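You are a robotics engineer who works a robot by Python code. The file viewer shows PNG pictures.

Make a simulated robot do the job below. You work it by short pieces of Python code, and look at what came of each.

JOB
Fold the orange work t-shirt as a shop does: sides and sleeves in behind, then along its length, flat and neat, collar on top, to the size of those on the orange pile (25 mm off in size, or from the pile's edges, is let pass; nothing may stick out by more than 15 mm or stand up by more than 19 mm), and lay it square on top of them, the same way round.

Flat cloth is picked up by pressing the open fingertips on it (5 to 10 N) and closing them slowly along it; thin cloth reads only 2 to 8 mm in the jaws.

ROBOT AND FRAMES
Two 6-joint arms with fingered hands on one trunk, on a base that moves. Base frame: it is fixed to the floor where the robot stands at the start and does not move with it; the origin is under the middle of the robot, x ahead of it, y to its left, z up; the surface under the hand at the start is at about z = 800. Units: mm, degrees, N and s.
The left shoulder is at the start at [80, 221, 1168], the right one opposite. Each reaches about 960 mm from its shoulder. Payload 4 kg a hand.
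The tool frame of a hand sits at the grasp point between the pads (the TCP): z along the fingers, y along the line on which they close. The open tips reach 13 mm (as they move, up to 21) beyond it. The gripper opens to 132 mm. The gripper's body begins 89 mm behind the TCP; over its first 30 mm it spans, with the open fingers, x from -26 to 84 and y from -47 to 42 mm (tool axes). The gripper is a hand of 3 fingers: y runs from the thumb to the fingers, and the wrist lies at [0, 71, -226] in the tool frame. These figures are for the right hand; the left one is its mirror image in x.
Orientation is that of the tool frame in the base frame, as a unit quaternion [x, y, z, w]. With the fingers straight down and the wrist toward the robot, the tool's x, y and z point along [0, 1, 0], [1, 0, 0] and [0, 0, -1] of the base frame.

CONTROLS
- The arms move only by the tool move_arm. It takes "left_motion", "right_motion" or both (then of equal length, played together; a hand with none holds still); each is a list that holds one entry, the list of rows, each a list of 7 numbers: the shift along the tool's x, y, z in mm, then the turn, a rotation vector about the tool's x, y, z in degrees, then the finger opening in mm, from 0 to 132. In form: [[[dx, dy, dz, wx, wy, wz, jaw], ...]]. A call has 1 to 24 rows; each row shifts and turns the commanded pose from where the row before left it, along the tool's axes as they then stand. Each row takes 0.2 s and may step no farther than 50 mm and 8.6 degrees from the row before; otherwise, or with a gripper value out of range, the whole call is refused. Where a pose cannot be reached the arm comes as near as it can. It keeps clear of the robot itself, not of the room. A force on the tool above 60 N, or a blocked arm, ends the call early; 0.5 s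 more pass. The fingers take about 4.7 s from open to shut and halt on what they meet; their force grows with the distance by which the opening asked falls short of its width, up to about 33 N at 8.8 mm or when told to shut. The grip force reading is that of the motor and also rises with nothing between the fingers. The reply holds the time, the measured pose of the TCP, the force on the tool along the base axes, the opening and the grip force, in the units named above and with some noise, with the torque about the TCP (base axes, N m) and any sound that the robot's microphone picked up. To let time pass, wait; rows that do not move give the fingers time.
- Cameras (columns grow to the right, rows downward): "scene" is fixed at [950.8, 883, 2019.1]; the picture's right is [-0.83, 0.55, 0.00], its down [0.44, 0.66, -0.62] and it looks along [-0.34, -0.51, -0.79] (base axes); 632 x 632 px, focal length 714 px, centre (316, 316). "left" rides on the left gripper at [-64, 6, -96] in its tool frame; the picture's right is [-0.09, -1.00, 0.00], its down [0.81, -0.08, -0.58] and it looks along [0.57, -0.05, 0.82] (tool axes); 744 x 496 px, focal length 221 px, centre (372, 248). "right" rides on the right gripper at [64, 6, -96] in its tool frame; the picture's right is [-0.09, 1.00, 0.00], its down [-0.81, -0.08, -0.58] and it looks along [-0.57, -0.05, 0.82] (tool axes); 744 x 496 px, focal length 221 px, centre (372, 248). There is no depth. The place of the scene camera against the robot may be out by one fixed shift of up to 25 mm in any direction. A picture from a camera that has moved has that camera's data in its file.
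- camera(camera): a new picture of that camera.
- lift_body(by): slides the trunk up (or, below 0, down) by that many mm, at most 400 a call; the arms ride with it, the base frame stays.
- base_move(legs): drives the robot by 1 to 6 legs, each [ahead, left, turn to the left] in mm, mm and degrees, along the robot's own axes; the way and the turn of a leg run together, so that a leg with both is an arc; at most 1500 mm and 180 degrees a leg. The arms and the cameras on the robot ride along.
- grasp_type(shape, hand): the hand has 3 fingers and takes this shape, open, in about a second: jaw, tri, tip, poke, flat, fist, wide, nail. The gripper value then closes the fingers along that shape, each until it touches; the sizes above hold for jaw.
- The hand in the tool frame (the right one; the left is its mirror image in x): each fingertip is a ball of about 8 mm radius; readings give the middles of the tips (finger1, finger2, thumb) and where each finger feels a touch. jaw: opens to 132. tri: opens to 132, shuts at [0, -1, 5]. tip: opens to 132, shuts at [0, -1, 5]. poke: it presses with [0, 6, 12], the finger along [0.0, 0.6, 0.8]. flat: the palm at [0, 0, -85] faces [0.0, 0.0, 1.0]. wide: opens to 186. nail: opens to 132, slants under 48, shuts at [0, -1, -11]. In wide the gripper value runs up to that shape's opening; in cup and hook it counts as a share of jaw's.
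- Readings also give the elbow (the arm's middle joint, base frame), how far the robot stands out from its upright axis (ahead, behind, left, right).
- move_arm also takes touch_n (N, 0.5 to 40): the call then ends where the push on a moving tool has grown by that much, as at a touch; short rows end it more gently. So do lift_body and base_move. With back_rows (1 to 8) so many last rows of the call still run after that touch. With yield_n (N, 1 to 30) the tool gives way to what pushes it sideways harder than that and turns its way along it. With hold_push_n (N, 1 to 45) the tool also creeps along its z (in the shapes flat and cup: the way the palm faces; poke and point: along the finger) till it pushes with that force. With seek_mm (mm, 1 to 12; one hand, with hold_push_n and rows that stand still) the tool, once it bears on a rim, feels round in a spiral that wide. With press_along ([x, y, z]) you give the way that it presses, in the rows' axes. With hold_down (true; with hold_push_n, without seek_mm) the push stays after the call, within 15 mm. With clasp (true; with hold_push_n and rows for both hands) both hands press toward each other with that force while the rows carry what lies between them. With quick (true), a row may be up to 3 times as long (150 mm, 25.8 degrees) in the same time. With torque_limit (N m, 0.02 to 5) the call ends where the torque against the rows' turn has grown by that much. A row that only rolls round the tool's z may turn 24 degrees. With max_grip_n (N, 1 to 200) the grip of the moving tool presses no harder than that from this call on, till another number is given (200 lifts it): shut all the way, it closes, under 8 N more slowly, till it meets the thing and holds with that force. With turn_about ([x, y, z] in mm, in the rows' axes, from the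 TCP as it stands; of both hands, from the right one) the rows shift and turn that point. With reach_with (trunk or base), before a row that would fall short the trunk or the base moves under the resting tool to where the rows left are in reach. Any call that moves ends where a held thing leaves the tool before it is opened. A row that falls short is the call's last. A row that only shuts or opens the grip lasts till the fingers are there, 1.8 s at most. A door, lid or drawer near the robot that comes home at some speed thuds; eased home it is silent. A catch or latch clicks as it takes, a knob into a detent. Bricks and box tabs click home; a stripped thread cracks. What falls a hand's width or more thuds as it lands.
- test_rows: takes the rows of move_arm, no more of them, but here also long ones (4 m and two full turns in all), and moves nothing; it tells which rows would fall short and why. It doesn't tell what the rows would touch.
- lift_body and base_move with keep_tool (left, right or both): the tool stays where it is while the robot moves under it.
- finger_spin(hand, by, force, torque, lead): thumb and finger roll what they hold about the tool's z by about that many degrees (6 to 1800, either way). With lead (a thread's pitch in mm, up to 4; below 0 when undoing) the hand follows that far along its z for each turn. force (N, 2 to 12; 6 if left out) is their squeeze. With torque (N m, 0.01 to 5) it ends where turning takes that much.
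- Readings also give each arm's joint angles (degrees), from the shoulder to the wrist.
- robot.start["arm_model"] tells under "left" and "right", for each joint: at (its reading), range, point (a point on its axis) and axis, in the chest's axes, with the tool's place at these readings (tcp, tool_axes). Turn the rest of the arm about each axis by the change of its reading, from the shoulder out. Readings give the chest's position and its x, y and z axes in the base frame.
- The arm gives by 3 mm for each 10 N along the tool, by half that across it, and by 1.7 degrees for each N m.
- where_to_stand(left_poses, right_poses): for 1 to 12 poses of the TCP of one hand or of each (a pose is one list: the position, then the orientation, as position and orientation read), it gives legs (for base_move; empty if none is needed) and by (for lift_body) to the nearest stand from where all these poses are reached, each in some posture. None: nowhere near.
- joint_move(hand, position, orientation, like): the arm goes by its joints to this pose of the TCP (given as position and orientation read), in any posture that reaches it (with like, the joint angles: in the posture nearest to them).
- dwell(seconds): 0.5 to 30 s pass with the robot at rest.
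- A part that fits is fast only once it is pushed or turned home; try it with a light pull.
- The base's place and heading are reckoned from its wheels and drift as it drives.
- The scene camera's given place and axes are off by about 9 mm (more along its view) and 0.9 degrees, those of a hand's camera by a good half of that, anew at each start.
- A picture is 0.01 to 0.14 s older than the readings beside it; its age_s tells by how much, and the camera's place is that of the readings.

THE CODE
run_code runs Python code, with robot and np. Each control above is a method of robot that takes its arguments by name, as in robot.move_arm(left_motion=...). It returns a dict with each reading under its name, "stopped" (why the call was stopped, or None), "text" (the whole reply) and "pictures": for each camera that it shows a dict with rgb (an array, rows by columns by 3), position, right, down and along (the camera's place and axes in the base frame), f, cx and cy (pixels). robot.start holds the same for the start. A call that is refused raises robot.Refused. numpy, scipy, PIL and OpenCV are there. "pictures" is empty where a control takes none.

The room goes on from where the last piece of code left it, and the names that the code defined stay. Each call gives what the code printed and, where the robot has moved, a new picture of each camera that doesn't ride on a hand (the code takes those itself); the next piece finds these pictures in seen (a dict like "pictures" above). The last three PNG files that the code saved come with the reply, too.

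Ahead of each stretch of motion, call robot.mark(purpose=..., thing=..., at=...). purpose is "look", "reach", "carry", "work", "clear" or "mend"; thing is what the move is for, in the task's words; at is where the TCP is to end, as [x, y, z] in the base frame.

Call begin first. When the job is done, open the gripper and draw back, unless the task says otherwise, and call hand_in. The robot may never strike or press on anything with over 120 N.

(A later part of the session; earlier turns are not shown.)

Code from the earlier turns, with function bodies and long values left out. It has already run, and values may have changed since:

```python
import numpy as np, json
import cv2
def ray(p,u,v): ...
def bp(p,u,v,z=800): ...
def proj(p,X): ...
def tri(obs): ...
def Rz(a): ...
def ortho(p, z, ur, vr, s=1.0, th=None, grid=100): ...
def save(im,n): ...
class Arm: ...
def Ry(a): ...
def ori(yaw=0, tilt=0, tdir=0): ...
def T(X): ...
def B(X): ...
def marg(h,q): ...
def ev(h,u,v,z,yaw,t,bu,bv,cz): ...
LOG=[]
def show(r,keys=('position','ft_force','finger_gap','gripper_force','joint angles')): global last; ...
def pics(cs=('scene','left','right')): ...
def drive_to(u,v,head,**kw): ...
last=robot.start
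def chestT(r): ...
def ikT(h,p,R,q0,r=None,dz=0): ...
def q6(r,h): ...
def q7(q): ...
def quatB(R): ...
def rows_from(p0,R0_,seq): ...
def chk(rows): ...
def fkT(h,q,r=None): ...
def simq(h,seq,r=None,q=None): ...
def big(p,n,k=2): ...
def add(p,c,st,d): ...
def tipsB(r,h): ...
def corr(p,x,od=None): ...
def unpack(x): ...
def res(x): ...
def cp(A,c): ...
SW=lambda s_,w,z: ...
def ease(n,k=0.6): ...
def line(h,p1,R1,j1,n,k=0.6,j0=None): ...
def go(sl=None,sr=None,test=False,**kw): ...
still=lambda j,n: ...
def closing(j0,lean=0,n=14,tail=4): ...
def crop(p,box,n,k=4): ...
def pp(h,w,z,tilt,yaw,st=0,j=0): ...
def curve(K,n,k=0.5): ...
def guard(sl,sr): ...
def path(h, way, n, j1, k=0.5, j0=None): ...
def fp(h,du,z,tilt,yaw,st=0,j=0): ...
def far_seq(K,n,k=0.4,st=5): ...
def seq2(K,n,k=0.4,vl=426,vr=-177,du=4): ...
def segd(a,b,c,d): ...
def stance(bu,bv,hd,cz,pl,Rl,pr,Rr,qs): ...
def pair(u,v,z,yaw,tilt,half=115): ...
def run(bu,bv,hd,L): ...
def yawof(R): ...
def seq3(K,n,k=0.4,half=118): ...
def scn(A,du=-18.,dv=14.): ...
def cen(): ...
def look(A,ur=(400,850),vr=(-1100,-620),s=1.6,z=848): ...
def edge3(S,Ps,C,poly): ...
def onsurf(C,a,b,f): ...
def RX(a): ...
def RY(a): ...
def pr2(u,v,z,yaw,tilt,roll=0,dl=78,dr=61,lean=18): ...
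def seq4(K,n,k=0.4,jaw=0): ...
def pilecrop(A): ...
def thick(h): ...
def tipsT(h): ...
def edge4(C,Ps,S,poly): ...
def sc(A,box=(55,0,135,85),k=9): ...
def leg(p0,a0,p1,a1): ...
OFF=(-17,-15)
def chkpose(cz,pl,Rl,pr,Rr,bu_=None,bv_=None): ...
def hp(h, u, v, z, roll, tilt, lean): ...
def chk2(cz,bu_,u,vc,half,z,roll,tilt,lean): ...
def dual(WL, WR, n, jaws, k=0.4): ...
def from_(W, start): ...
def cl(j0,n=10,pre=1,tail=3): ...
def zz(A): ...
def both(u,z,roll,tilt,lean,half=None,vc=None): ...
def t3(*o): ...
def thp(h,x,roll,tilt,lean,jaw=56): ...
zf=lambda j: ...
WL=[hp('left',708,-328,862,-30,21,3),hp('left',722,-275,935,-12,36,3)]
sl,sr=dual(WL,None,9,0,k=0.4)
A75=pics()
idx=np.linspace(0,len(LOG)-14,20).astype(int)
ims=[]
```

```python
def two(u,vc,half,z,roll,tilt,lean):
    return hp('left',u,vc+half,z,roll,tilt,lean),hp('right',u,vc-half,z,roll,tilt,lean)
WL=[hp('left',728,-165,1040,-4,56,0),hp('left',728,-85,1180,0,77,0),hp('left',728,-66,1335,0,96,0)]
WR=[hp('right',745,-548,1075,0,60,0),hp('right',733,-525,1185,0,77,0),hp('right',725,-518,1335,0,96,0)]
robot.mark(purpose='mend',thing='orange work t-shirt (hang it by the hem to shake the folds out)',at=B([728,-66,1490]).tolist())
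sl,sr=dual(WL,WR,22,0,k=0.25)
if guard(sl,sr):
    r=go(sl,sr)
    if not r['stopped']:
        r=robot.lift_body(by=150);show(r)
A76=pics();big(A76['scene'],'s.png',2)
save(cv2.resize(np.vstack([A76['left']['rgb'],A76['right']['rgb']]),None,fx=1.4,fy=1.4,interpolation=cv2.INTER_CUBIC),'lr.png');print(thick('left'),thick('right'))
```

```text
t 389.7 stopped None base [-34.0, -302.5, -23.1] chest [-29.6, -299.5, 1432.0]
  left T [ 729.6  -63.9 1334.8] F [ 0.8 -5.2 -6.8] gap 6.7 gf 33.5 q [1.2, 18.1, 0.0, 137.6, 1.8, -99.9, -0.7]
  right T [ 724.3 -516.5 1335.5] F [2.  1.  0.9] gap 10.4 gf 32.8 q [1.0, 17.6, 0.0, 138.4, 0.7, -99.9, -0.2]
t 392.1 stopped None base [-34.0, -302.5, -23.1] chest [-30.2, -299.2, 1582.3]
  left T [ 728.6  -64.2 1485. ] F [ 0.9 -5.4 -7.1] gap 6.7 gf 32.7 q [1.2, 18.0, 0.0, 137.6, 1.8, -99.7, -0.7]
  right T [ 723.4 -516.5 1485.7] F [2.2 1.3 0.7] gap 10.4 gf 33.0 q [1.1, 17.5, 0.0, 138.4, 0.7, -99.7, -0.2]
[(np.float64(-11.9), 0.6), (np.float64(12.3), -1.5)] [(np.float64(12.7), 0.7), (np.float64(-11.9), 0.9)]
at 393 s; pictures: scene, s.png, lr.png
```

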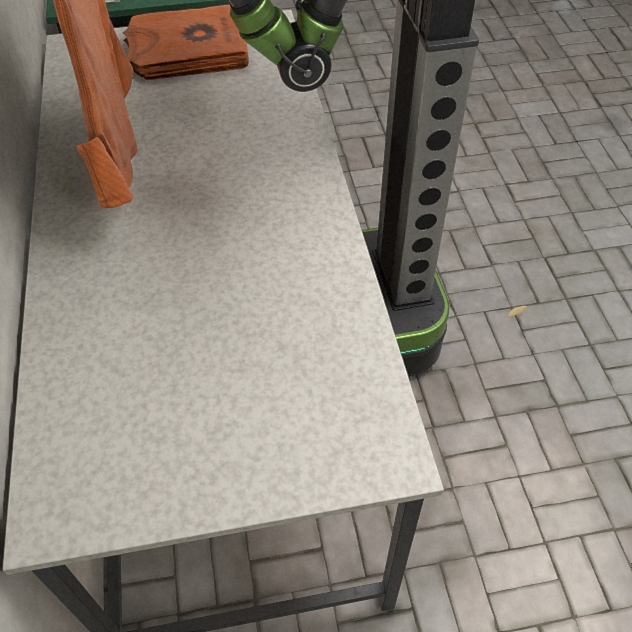

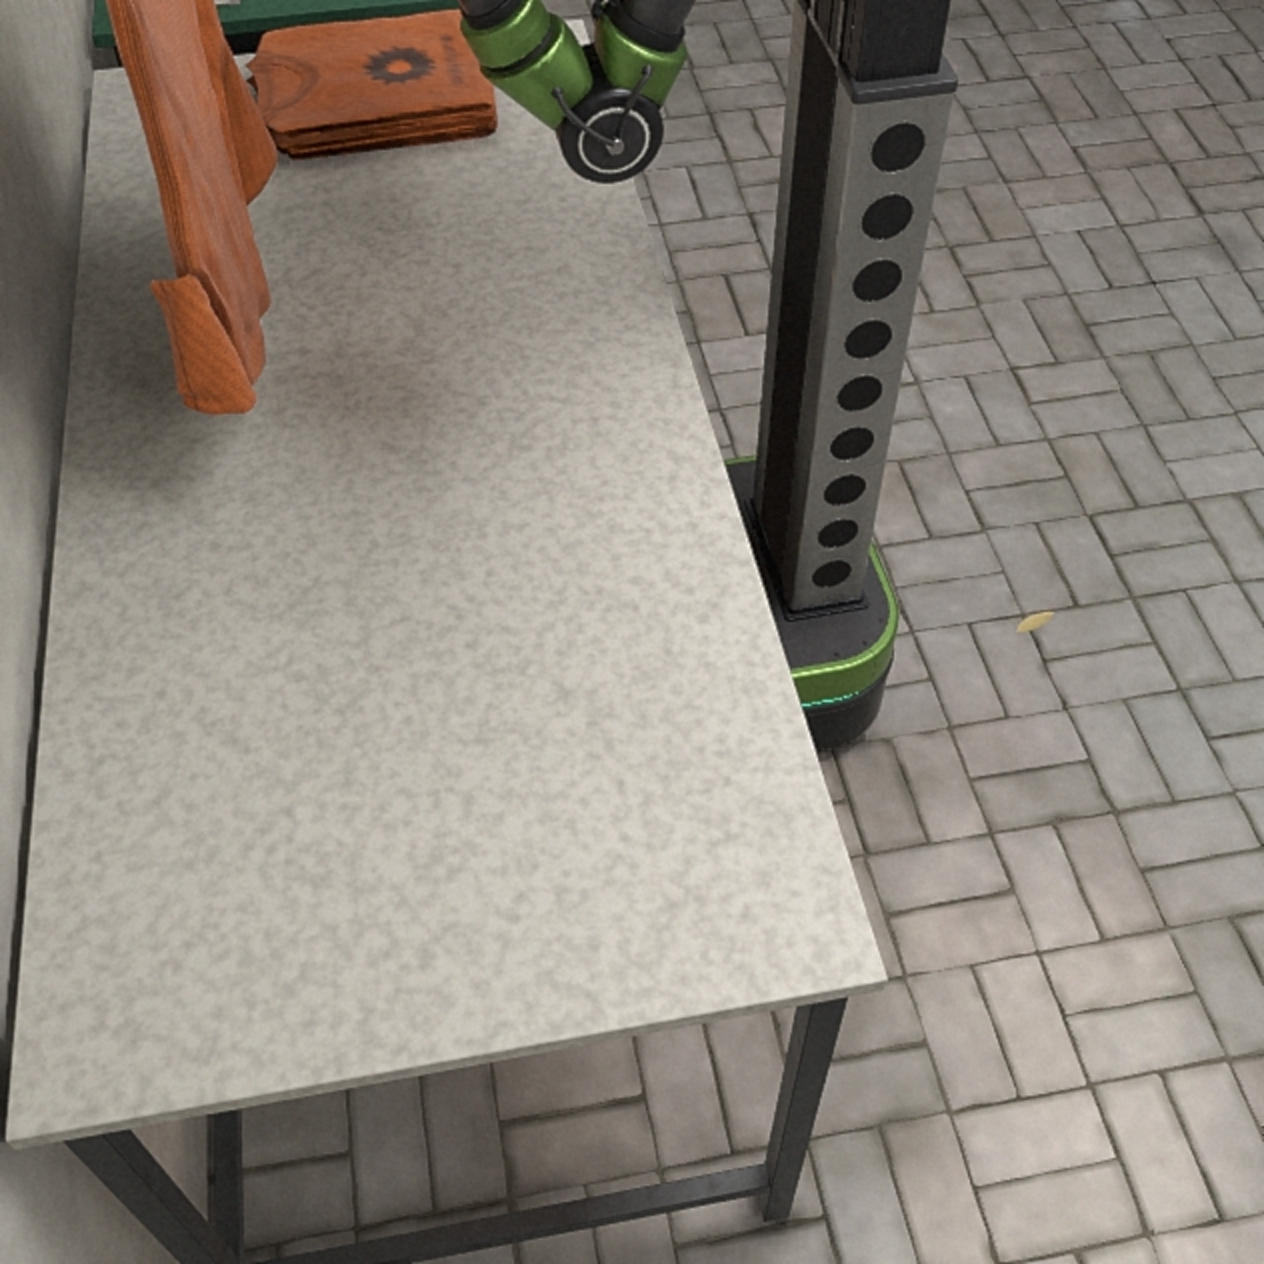

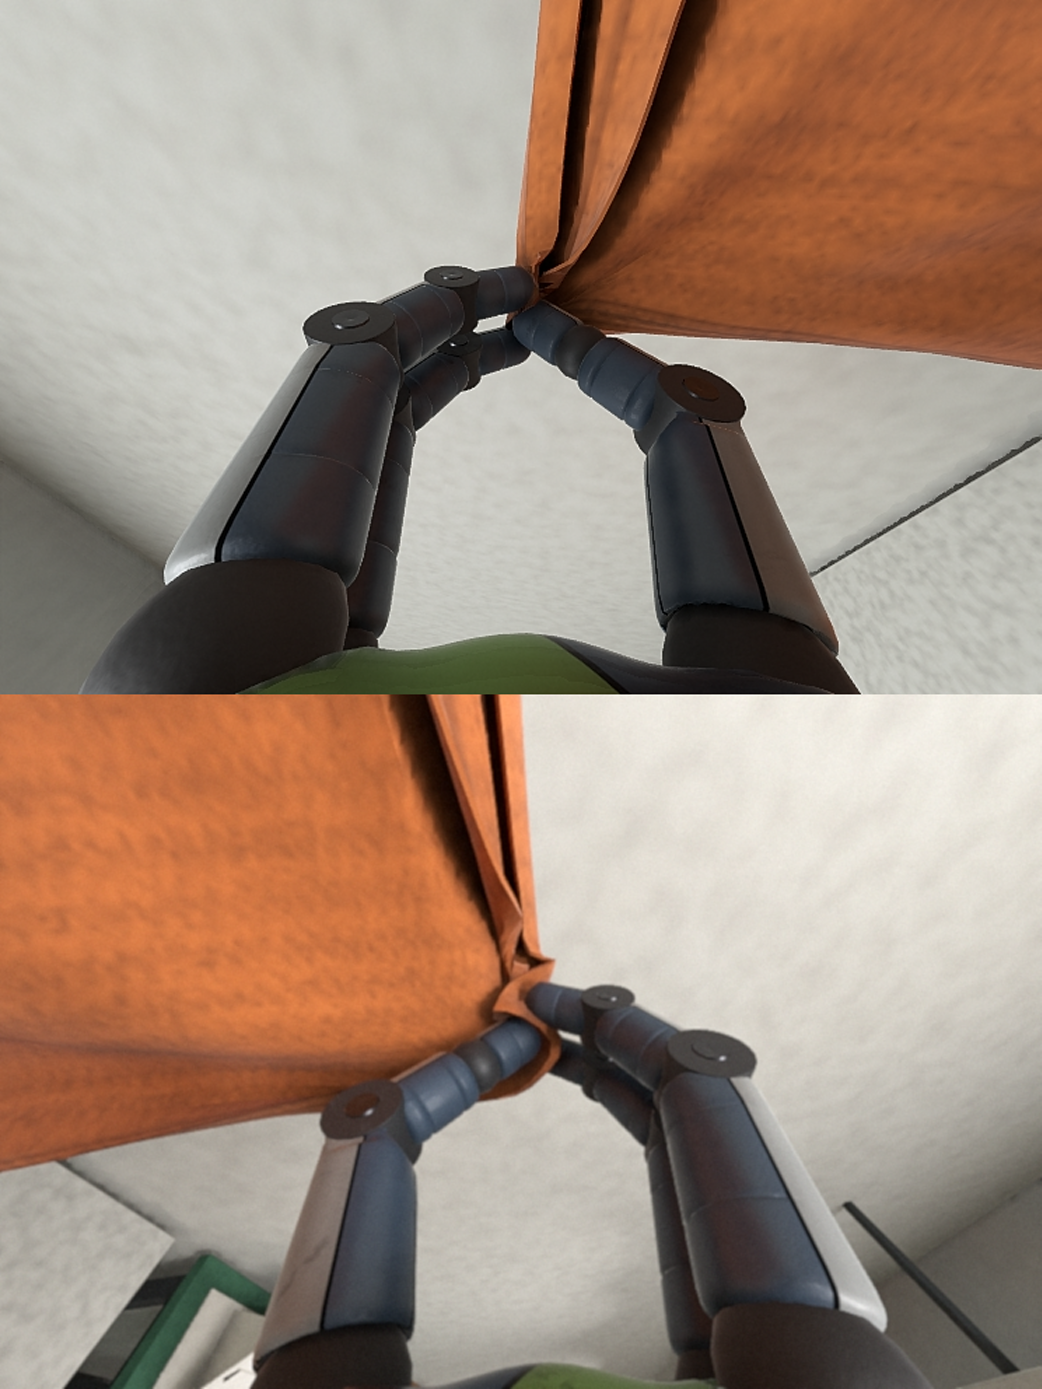

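```python
x,y,a=last['robot x, y, heading'];b0=T([x,y,0])[:2];a0=a+23;print(b0,a0)
l1=leg(b0,a0,np.array([-120,10]),a0);l2=leg(np.array([-120,10]),a0,np.array([-430,10]),a0)
robot.mark(purpose='mend',thing='orange work t-shirt (lay it out flat, face down)',at=B([215,236,1485]).tolist())
r=robot.base_move(legs=[l1,l2]);show(r);print(r['text'][-300:])
A77=pics();big(A77['scene'],'s.png',2)
save(cv2.resize(np.vstack([A77['left']['rgb'],A77['right']['rgb']]),None,fx=1.4,fy=1.4,interpolation=cv2.INTER_CUBIC),'lr.png');print(thick('left'),thick('right'))
```

```text
[  86.9 -291.7] -0.10000000000000142
t 398.1 stopped None base [-393.3, 183.2, -23.8] chest [-386.7, 180.3, 1582.0]
  left T [ 216.2  231.  1483.3] F [ 0.6 -5.3 -6.9] gap 6.7 gf 33.0 q [1.2, 18.1, 0.0, 137.4, 1.8, -99.8, -0.7]
  right T [ 205.3 -221.2 1484.7] F [1.7 0.8 0.8] gap 10.4 gf 32.8 q [1.1, 17.6, 0.0, 138.4, 0.7, -99.9, -0.2]
-0.2]
right_elbow: [-272.0, -114.0, 1236.0]
trunk travel left (down, up): [-835.0, 5.0]
robot x, y, heading: [-393.3, 183.2, -23.8]
stands out: [660.0, 290.0, 290.0, 290.0]
chest position: [-386.7, 180.3, 1582.0]
chest axes: [[0.9155, -0.4023, -0.0035], [0.4023, 0.9155, 0.0], [0.0032, -0.0014, 1.0]]
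[(np.float64(-11.9), 0.6), (np.float64(12.3), -1.5)] [(np.float64(12.7), 0.7), (np.float64(-11.9), 0.9)]
at 399 s; pictures: scene, s.png, lr.png
```

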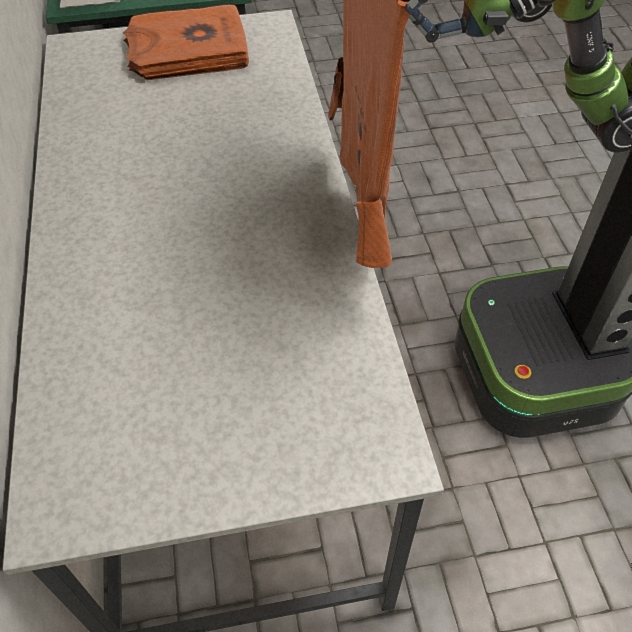

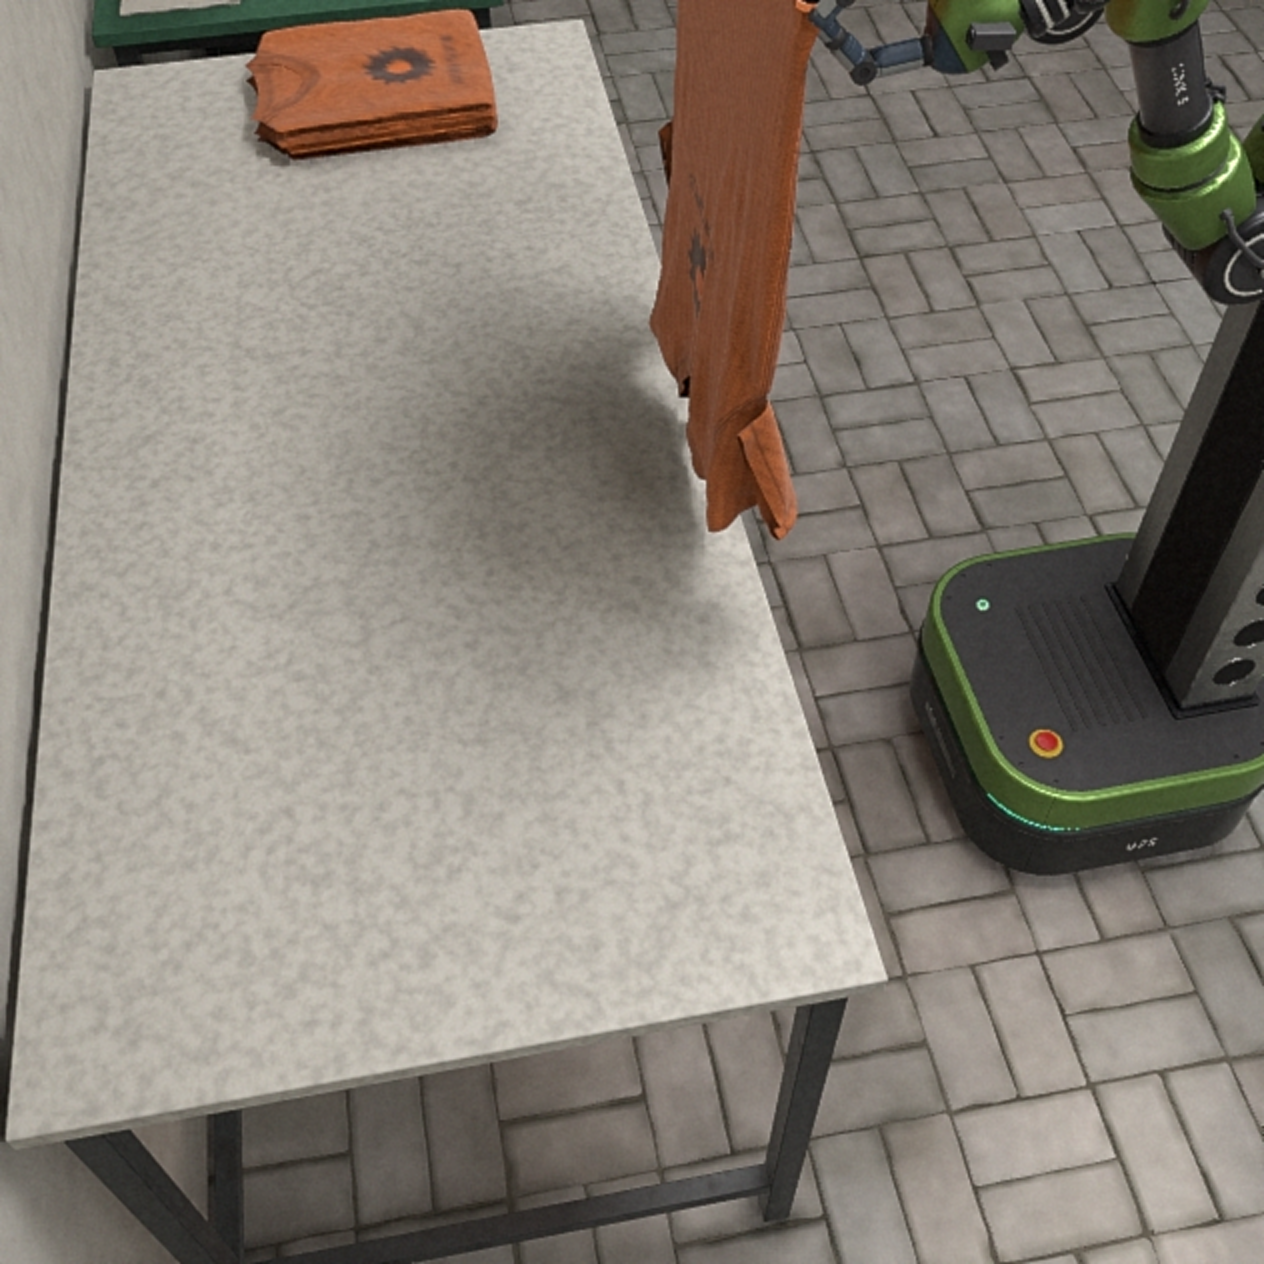

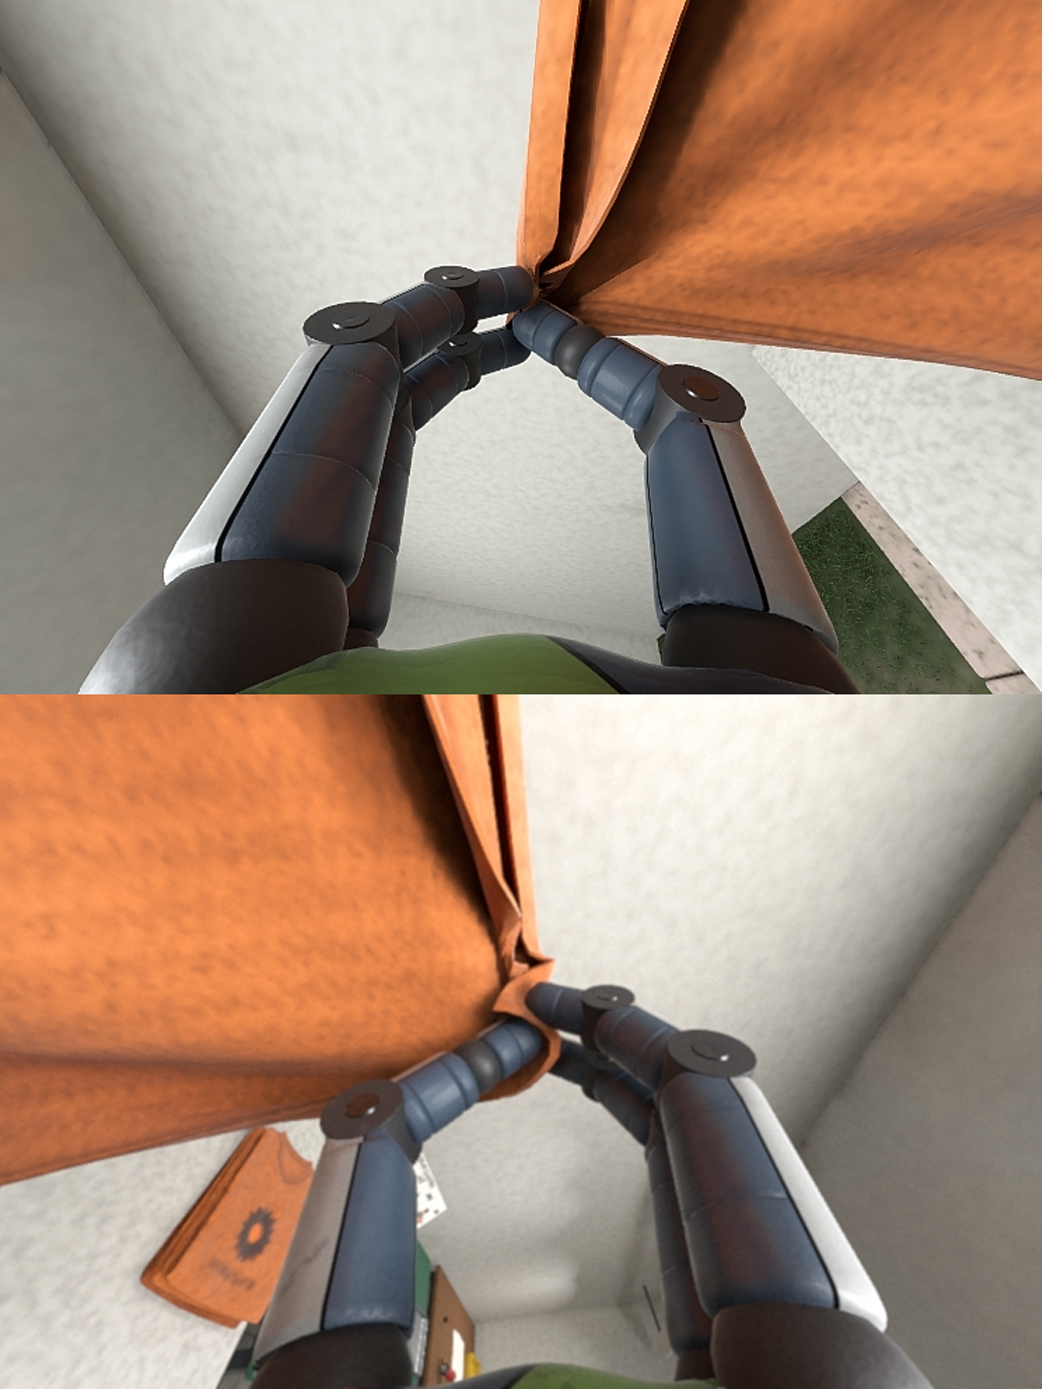

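```python
import time
am=robot.start['arm_model']['right']
print(am if len(str(am))<2500 else str(am)[:2500])
bv=0;hd=0
t0=time.time()
for cz in(1350,1400,1450,1500,1550,1585):
    row=[]
    for ah in range(200,760,50):
        m=[chkpose(cz,*hp('left',ah,221,818,ro,0,0),*hp('right',ah,-221,818,ro,0,0),bu_=0)[0][0] for ro in(0,90)]
        row.append(f"{ah}:{m[0]}/{m[1]}")
    print(cz,' '.join(row))
print(time.time()-t0)
```

```text
{'at': [-3.71, 75.6, 0.0, 129.86, -2.63, 114.87, 1.84], 'range': [[-107.0, 107.0], [-66.0, 124.0], [0.0, 0.0], [2.0, 147.0], [-164.0, 164.0], [-115.0, 115.0], [-172.0, 172.0]], 'point': [[76.3, -222.3, 103.7], [76.6, -222.2, 0.1], [185.4, -215.1, -27.6], [448.6, -198.0, -55.3], [435.5, -199.0, 59.8], [335.2, -205.7, 269.5], [290.6, -205.6, 215.5]], 'axis': [[0.0029, 0.0012, -1.0], [0.0647, -0.9979, -0.001], [0.0, 0.0, 0.0], [0.0647, -0.9979, -0.001], [-0.4315, -0.0288, 0.9017], [0.0233, -0.9995, -0.0208], [-0.6368, 0.0012, -0.7711]], 'slides': [False, False, False, False, False, False, False], 'tcp': [266.3, -205.5, 43.3], 'tool_axes': [[0.0015, 1.0, 0.0003], [1.0, -0.0015, 0.0078], [0.0078, 0.0003, -1.0]]}
1350 200:-90/-3 250:-106/1 300:-120/1 350:-130/2 400:-136/3 450:-137/4 500:-108/6 550:-74/9 600:-41/12 650:-5/17 700:-24/24 750:-57/-9
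1400 200:-67/6 250:-81/7 300:-93/8 350:-101/8 400:-104/9 450:-102/10 500:-86/12 550:-52/15 600:-17/18 650:-3/24 700:-37/9 750:-72/-27
1450 200:-41/12 250:-54/13 300:-63/14 350:-69/15 400:-69/16 450:-63/17 500:-45/19 550:-17/22 600:10/26 650:-22/32 700:-57/-13 750:-91/-48
1500 200:-14/18 250:-24/20 300:-31/21 350:-34/21 400:-31/22 450:-21/24 500:-2/26 550:8/29 600:-13/35 650:-45/-4 700:-79/-37 750:-113/-71
1550 200:4/24 250:2/26 300:1/27 350:1/28 400:2/29 450:6/31 500:13/33 550:-8/38 600:-39/0 650:-70/-31 700:-103/-64 750:-136/-97
1585 200:10/29 250:8/31 300:7/32 350:8/33 400:10/34 450:15/36 500:0/40 550:-29/8 600:-58/-21 650:-89/-52 700:-121/-84 750:-154/-117
11.893449783325195
at 399 s; pictures: none, as the robot has not moved
```

```python
def fastarm(h,bu_,bv_,hd_,cz,p,R):
    s=1 if h=='left' else -1
    Q=Rz(np.radians(hd_));sh=np.array([bu_,bv_,cz])+Q@np.array([76.5,s*222.,0])
    w=p+R@np.array([0,71,-226.]);d=w-sh;r=np.hypot(d[0],d[1]);D=np.linalg.norm(d)
    e=np.array([d[0]/r,d[1]/r,0]);q1=(np.degrees(np.arctan2(e[1],e[0]))-hd_+180)%360-180
    a,b=376.,344.
    c=np.clip((a*a+D*D-b*b)/(2*a*D),-1,1);al=np.arctan2(d[2],r)-np.arccos(c)
    el=sh+a*(np.cos(al)*e+np.sin(al)*np.array([0,0,1.]))
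    be=np.arctan2((w-el)[2],(w-el)@e)-np.radians(-6.3)*-1
    f=np.cos(be)*e+np.sin(be)*np.array([0,0,1.]);pit=np.degrees(np.arccos(np.clip(f@(R@np.array([0,-.643,.766])),-1,1)))
    m=min(107-abs(q1),115-pit,(712-D)/2,(D-290)/3)
    return m,[sh,el,w,p]
def clr(a,b): return min(segd(a[i],a[i+1],b[j],b[j+1]) for i in range(3) for j in range(3))
def yawp(u,v,z,yaw,ln=0,tl=0): # yaw of tool y from +u; ln: fingers lean toward +v ; tl: toward +u
    return np.array([u,v,z],float),ori(0,tl,0)@ori(0,0,0).T@ori(0,ln,90)@ori(0,0,0).T@ori(yaw,0,0)
def foldpath(side,u,r,vc,th,k=0.8): # side +1 left
    return u,vc+side*(145+r*np.cos(np.radians(th))),818+k*r*np.sin(np.radians(th))
res=[];vc=10;side=-1
for far in('right','left'):
  near='left' if far=='right' else 'right'
  for hd_ in range(-60,61,10):
    for bu_ in(40,90,140,180):
      for bv_ in range(-700,500,50):
        for cz in(1380,1440):
          for yn in(90,-90):
            m=1e9;dd=1e9
            for th in(0,60,110,180):
                a=fastarm(near,bu_,bv_,hd_,cz,*yawp(*foldpath(side,320,205,vc,th),yn))
                b=max([fastarm(far,bu_,bv_,hd_,cz,*yawp(*foldpath(side,795,83,vc,th),yf)) for yf in(90,-90)],key=lambda x:x[0])
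                m=min(m,a[0],b[0])
                if m<3: break
                dd=min(dd,clr(a[1],b[1]))
            if m>=3: res.append((round(dd),round(m),far,hd_,bu_,bv_,cz,yn))
res.sort(reverse=True)
for far in('right','left'):
    print([r for r in res if r[2]==far][:14])
    print([r for r in res if r[2]==far and abs(r[3])<=30][:8])
```

```text
[(221, 8, 'right', 60, 180, -550, 1380, -90), (211, 4, 'right', 50, 180, -500, 1380, -90), (206, 9, 'right', 60, 180, -500, 1440, -90), (198, 6, 'right', 50, 180, -450, 1440, -90), (194, 7, 'right', 60, 180, -500, 1380, -90), (183, 10, 'right', 30, 140, -250, 1440, 90), (183, 5, 'right', 30, 180, -250, 1440, 90), (180, 10, 'right', 60, 180, -450, 1440, -90), (180, 7, 'right', 60, 140, -500, 1380, -90), (177, 5, 'right', 20, 140, -200, 1440, 90), (175, 10, 'right', 60, 140, -450, 1440, -90), (172, 6, 'right', 30, 90, -200, 1440, 90), (171, 8, 'right', 40, 90, -250, 1440, 90), (167, 5, 'right', 60, 40, -300, 1440, 90)]
[(183, 10, 'right', 30, 140, -250, 1440, 90), (183, 5, 'right', 30, 180, -250, 1440, 90), (177, 5, 'right', 20, 140, -200, 1440, 90), (172, 6, 'right', 30, 90, -200, 1440, 90), (160, 14, 'right', 30, 140, -200, 1440, 90), (158, 8, 'right', 20, 140, -150, 1440, 90), (157, 5, 'right', 30, 180, -200, 1440, 90), (148, 14, 'right', 30, 90, -150, 1440, 90)]
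[(205, 11, 'left', -60, 180, 250, 1380, 90), (194, 3, 'left', -30, 140, 0, 1440, -90), (190, 14, 'left', -60, 180, 200, 1440, 90), (190, 7, 'left', -60, 140, 250, 1380, 90), (186, 5, 'left', -20, 140, -50, 1440, -90), (184, 6, 'left', -60, 140, 200, 1440, 90), (183, 5, 'left', -50, 180, 150, 1440, 90), (182, 3, 'left', -50, 140, 200, 1380, 90), (180, 4, 'left', -40, 90, 0, 1440, -90), (179, 6, 'left', -60, 180, 200, 1380, 90), (179, 5, 'left', -50, 140, 150, 1440, 90), (179, 3, 'left', -30, 90, -50, 1440, -90), (175, 3, 'left', -50, 40, 0, 1440, -90), (174, 3, 'left', -60, 40, 50, 1440, -90)]
[(194, 3, 'left', -30, 140, 0, 1440, -90), (186, 5, 'left', -20, 140, -50, 1440, -90), (179, 3, 'left', -30, 90, -50, 1440, -90), (170, 4, 'left', -10, 140, -150, 1440, -90), (168, 11, 'left', -30, 140, -50, 1440, -90), (167, 8, 'left', -30, 180, -50, 1440, -90), (165, 8, 'left', -20, 140, -100, 1440, -90), (163, 11, 'left', -30, 90, -100, 1440, -90)]
at 399 s; pictures: none, as the robot has not moved
```

```python
VC=5;HS=224
W=[both(158,1420,0,88,0),both(152,1362,0,82,0),both(215,1310,0,72,0),both(320,1222,0,60,0),both(415,1138,0,56,0)]
robot.mark(purpose='mend',thing='orange work t-shirt (lay it out flat, face down)',at=B([795,VC+HS,830]).tolist())
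sl,sr=dual([w[0] for w in W],[w[1] for w in W],24,0,k=0.2)
if guard(sl,sr): go(sl,sr)
A78=pics();big(A78['scene'],'s.png',2);print(thick('left'),thick('right'))
bv=15;hd=-0.8
chk2(1582,-3,415,5,224,1138,0,56,0);chk2(1582,-3,720,5,224,960,0,35,0);chk2(1452,72,795,5,224,830,0,35,0)
```

```text
t 404.8 stopped None base [-393.2, 183.2, -23.8] chest [-385.6, 179.9, 1582.0]
  left T [ 416.2  228.9 1138.2] F [ 0.6 -2.5 -2.4] gap 6.7 gf 33.3 q [0.3, 39.6, 0.0, 58.2, 0.0, -81.6, -0.5]
  right T [ 411.8 -219.2 1138.8] F [0.4 1.1 0.3] gap 10.2 gf 32.9 q [0.3, 39.5, 0.0, 58.2, 0.1, -81.0, -0.3]
[(np.float64(-11.9), 0.0), (np.float64(12.3), -0.9)] [(np.float64(12.7), 0.7), (np.float64(-11.9), 0.9)]
(1582, -3, 415, 224, 1138, 0, 56, 0) [(8, [-0.0, -28.0, 139.0, 0.0, -95.0, 0.0]), (8, [2.0, -27.0, 139.0, 0.0, -96.0, -2.0])] 437
(1582, -3, 720, 224, 960, 0, 35, 0) [(33, [0.0, 35.0, 42.0, 0.0, -82.0, -0.0]), (34, [0.0, 37.0, 39.0, -0.0, -81.0, -0.0])] 442
(1452, 72, 795, 224, 830, 0, 35, 0) [(33, [0.0, 35.0, 42.0, 0.0, -82.0, -0.0]), (34, [0.0, 37.0, 39.0, -0.0, -81.0, -0.0])] 442
at 406 s; pictures: scene, s.png
```

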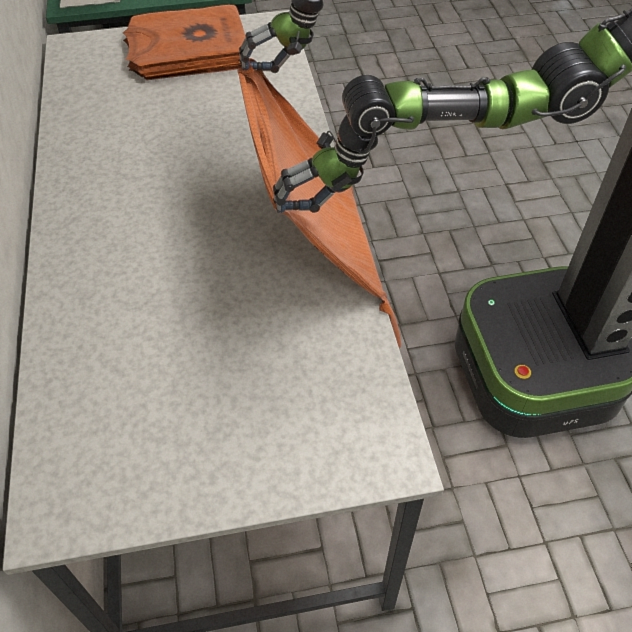

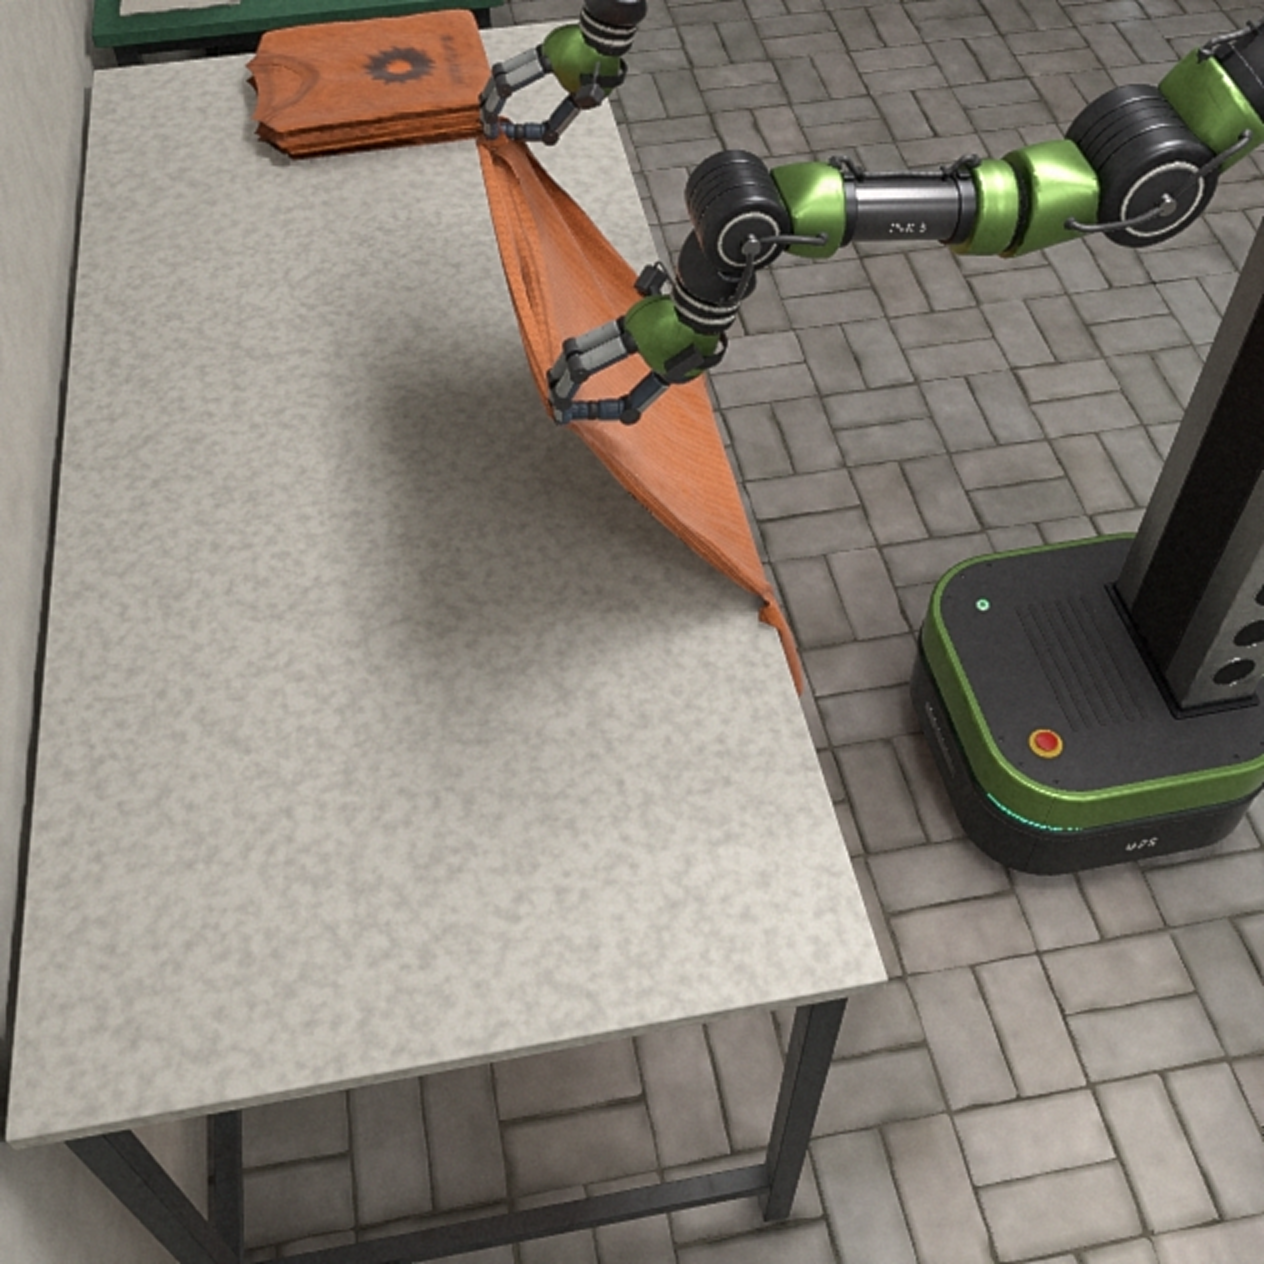

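```python
r=robot.base_move(legs=[[430,-4,0]],keep_tool='both');show(r)
if not r['stopped']:
    W=[both(570,1045,0,47,0),both(718,958,0,36,0)]
    sl,sr=dual([w[0] for w in W],[w[1] for w in W],16,0,k=0.3)
    if guard(sl,sr): go(sl,sr)
A79=pics();big(A79['scene'],'s.png',2);print(thick('left'),thick('right'))
```

```text
t 415.0 stopped None base [3.2, 3.7, -24.1] chest [2.9, 3.0, 1582.0]
  left T [ 419.4  225.2 1139.1] F [ 0.8 -2.6 -3. ] gap 6.7 gf 33.2 q [2.4, -28.5, 0.0, 139.9, 0.6, -95.3, -2.3]
  right T [ 412.4 -222.9 1140. ] F [ 1.4  1.1 -0.6] gap 10.2 gf 33.1 q [-0.4, -28.7, 0.0, 139.9, -0.1, -94.7, 0.3]
t 419.0 stopped None base [3.2, 3.7, -24.1] chest [8.2, 0.6, 1582.0]
  left T [722.3 228.8 956.9] F [-0.1 -1.5 -0.7] gap 6.7 gf 33.3 q [1.6, 31.2, 0.0, 48.7, -0.4, -83.5, -1.4]
  right T [ 716.4 -218.4  957.3] F [ 0.7  1.2 -0.5] gap 10.2 gf 33.0 q [-1.0, 31.5, 0.0, 48.2, 0.3, -83.2, 0.7]
[(np.float64(-11.9), -0.4), (np.float64(12.3), -1.5)] [(np.float64(12.7), 0.7), (np.float64(-11.9), 0.9)]
at 420 s; pictures: scene, s.png
```

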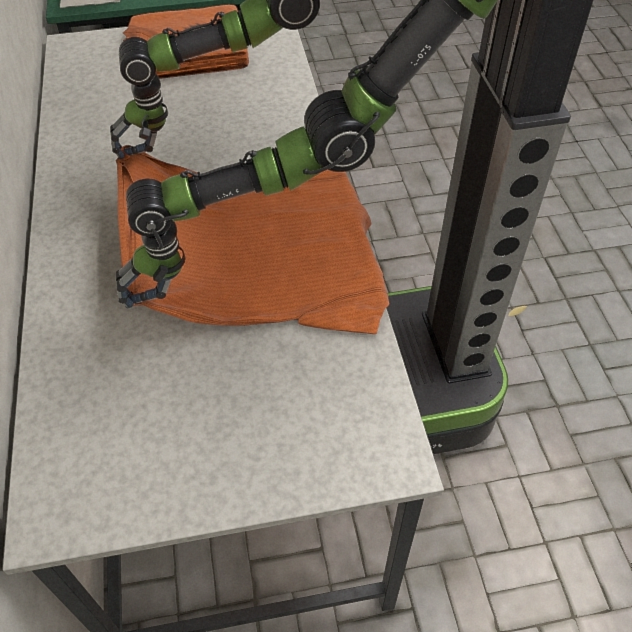

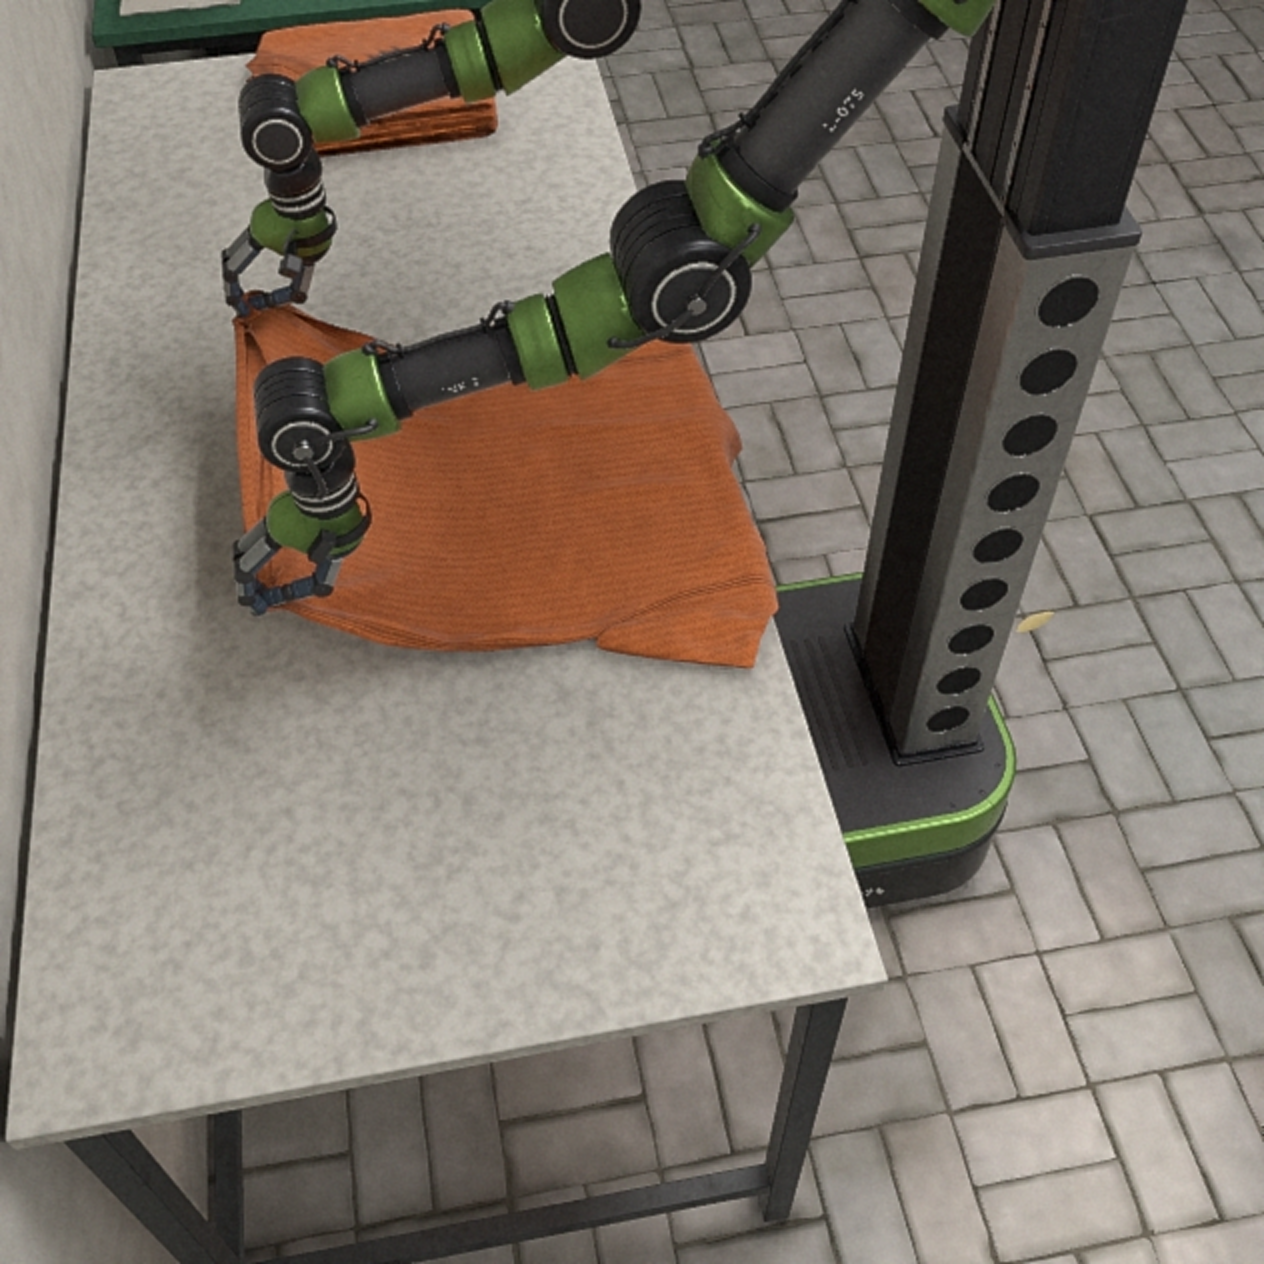

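```python
r=robot.lift_body(by=-126);show(r)
r=robot.base_move(legs=[[76,0,0]]);show(r)
A80=pics();big(A80['scene'],'s.png',2);print(thick('left'),thick('right'))
save(ortho(scn(A80,*OFF),806,(50,950),(-480,480),1.4,grid=100),'o.png')
save(cv2.resize(np.vstack([A80['left']['rgb'],A80['right']['rgb']]),None,fx=1.4,fy=1.4,interpolation=cv2.INTER_CUBIC),'lr.png')
```

```text
t 422.0 stopped None base [3.2, 3.7, -24.1] chest [7.1, 1.2, 1456.9]
  left T [721.8 229.3 831.8] F [ 0.4 -0.8 -0.7] gap 6.7 gf 33.0 q [1.6, 31.3, 0.0, 48.4, -0.4, -83.4, -1.4]
  right T [ 716.2 -218.   831.7] F [1.1 0.6 0. ] gap 10.2 gf 32.7 q [-1.1, 31.8, 0.0, 47.5, 0.2, -82.8, 0.7]
t 424.2 stopped None base [73.2, -27.5, -24.2] chest [74.8, -28.9, 1457.0]
  left T [796.2 228.2 831.7] F [ 0.5 -1.6 -0.6] gap 6.7 gf 33.4 q [1.6, 31.4, 0.0, 48.1, -0.4, -83.1, -1.4]
  right T [ 790.6 -219.8  832.3] F [ 0.5  1.2 -0.3] gap 10.2 gf 32.6 q [-1.1, 31.9, 0.0, 47.3, -0.1, -83.0, 0.8]
[(np.float64(-11.9), -0.4), (np.float64(12.3), -1.5)] [(np.float64(12.7), 0.7), (np.float64(-11.9), 0.9)]
at 425 s; pictures: scene, s.png, o.png, lr.png
```

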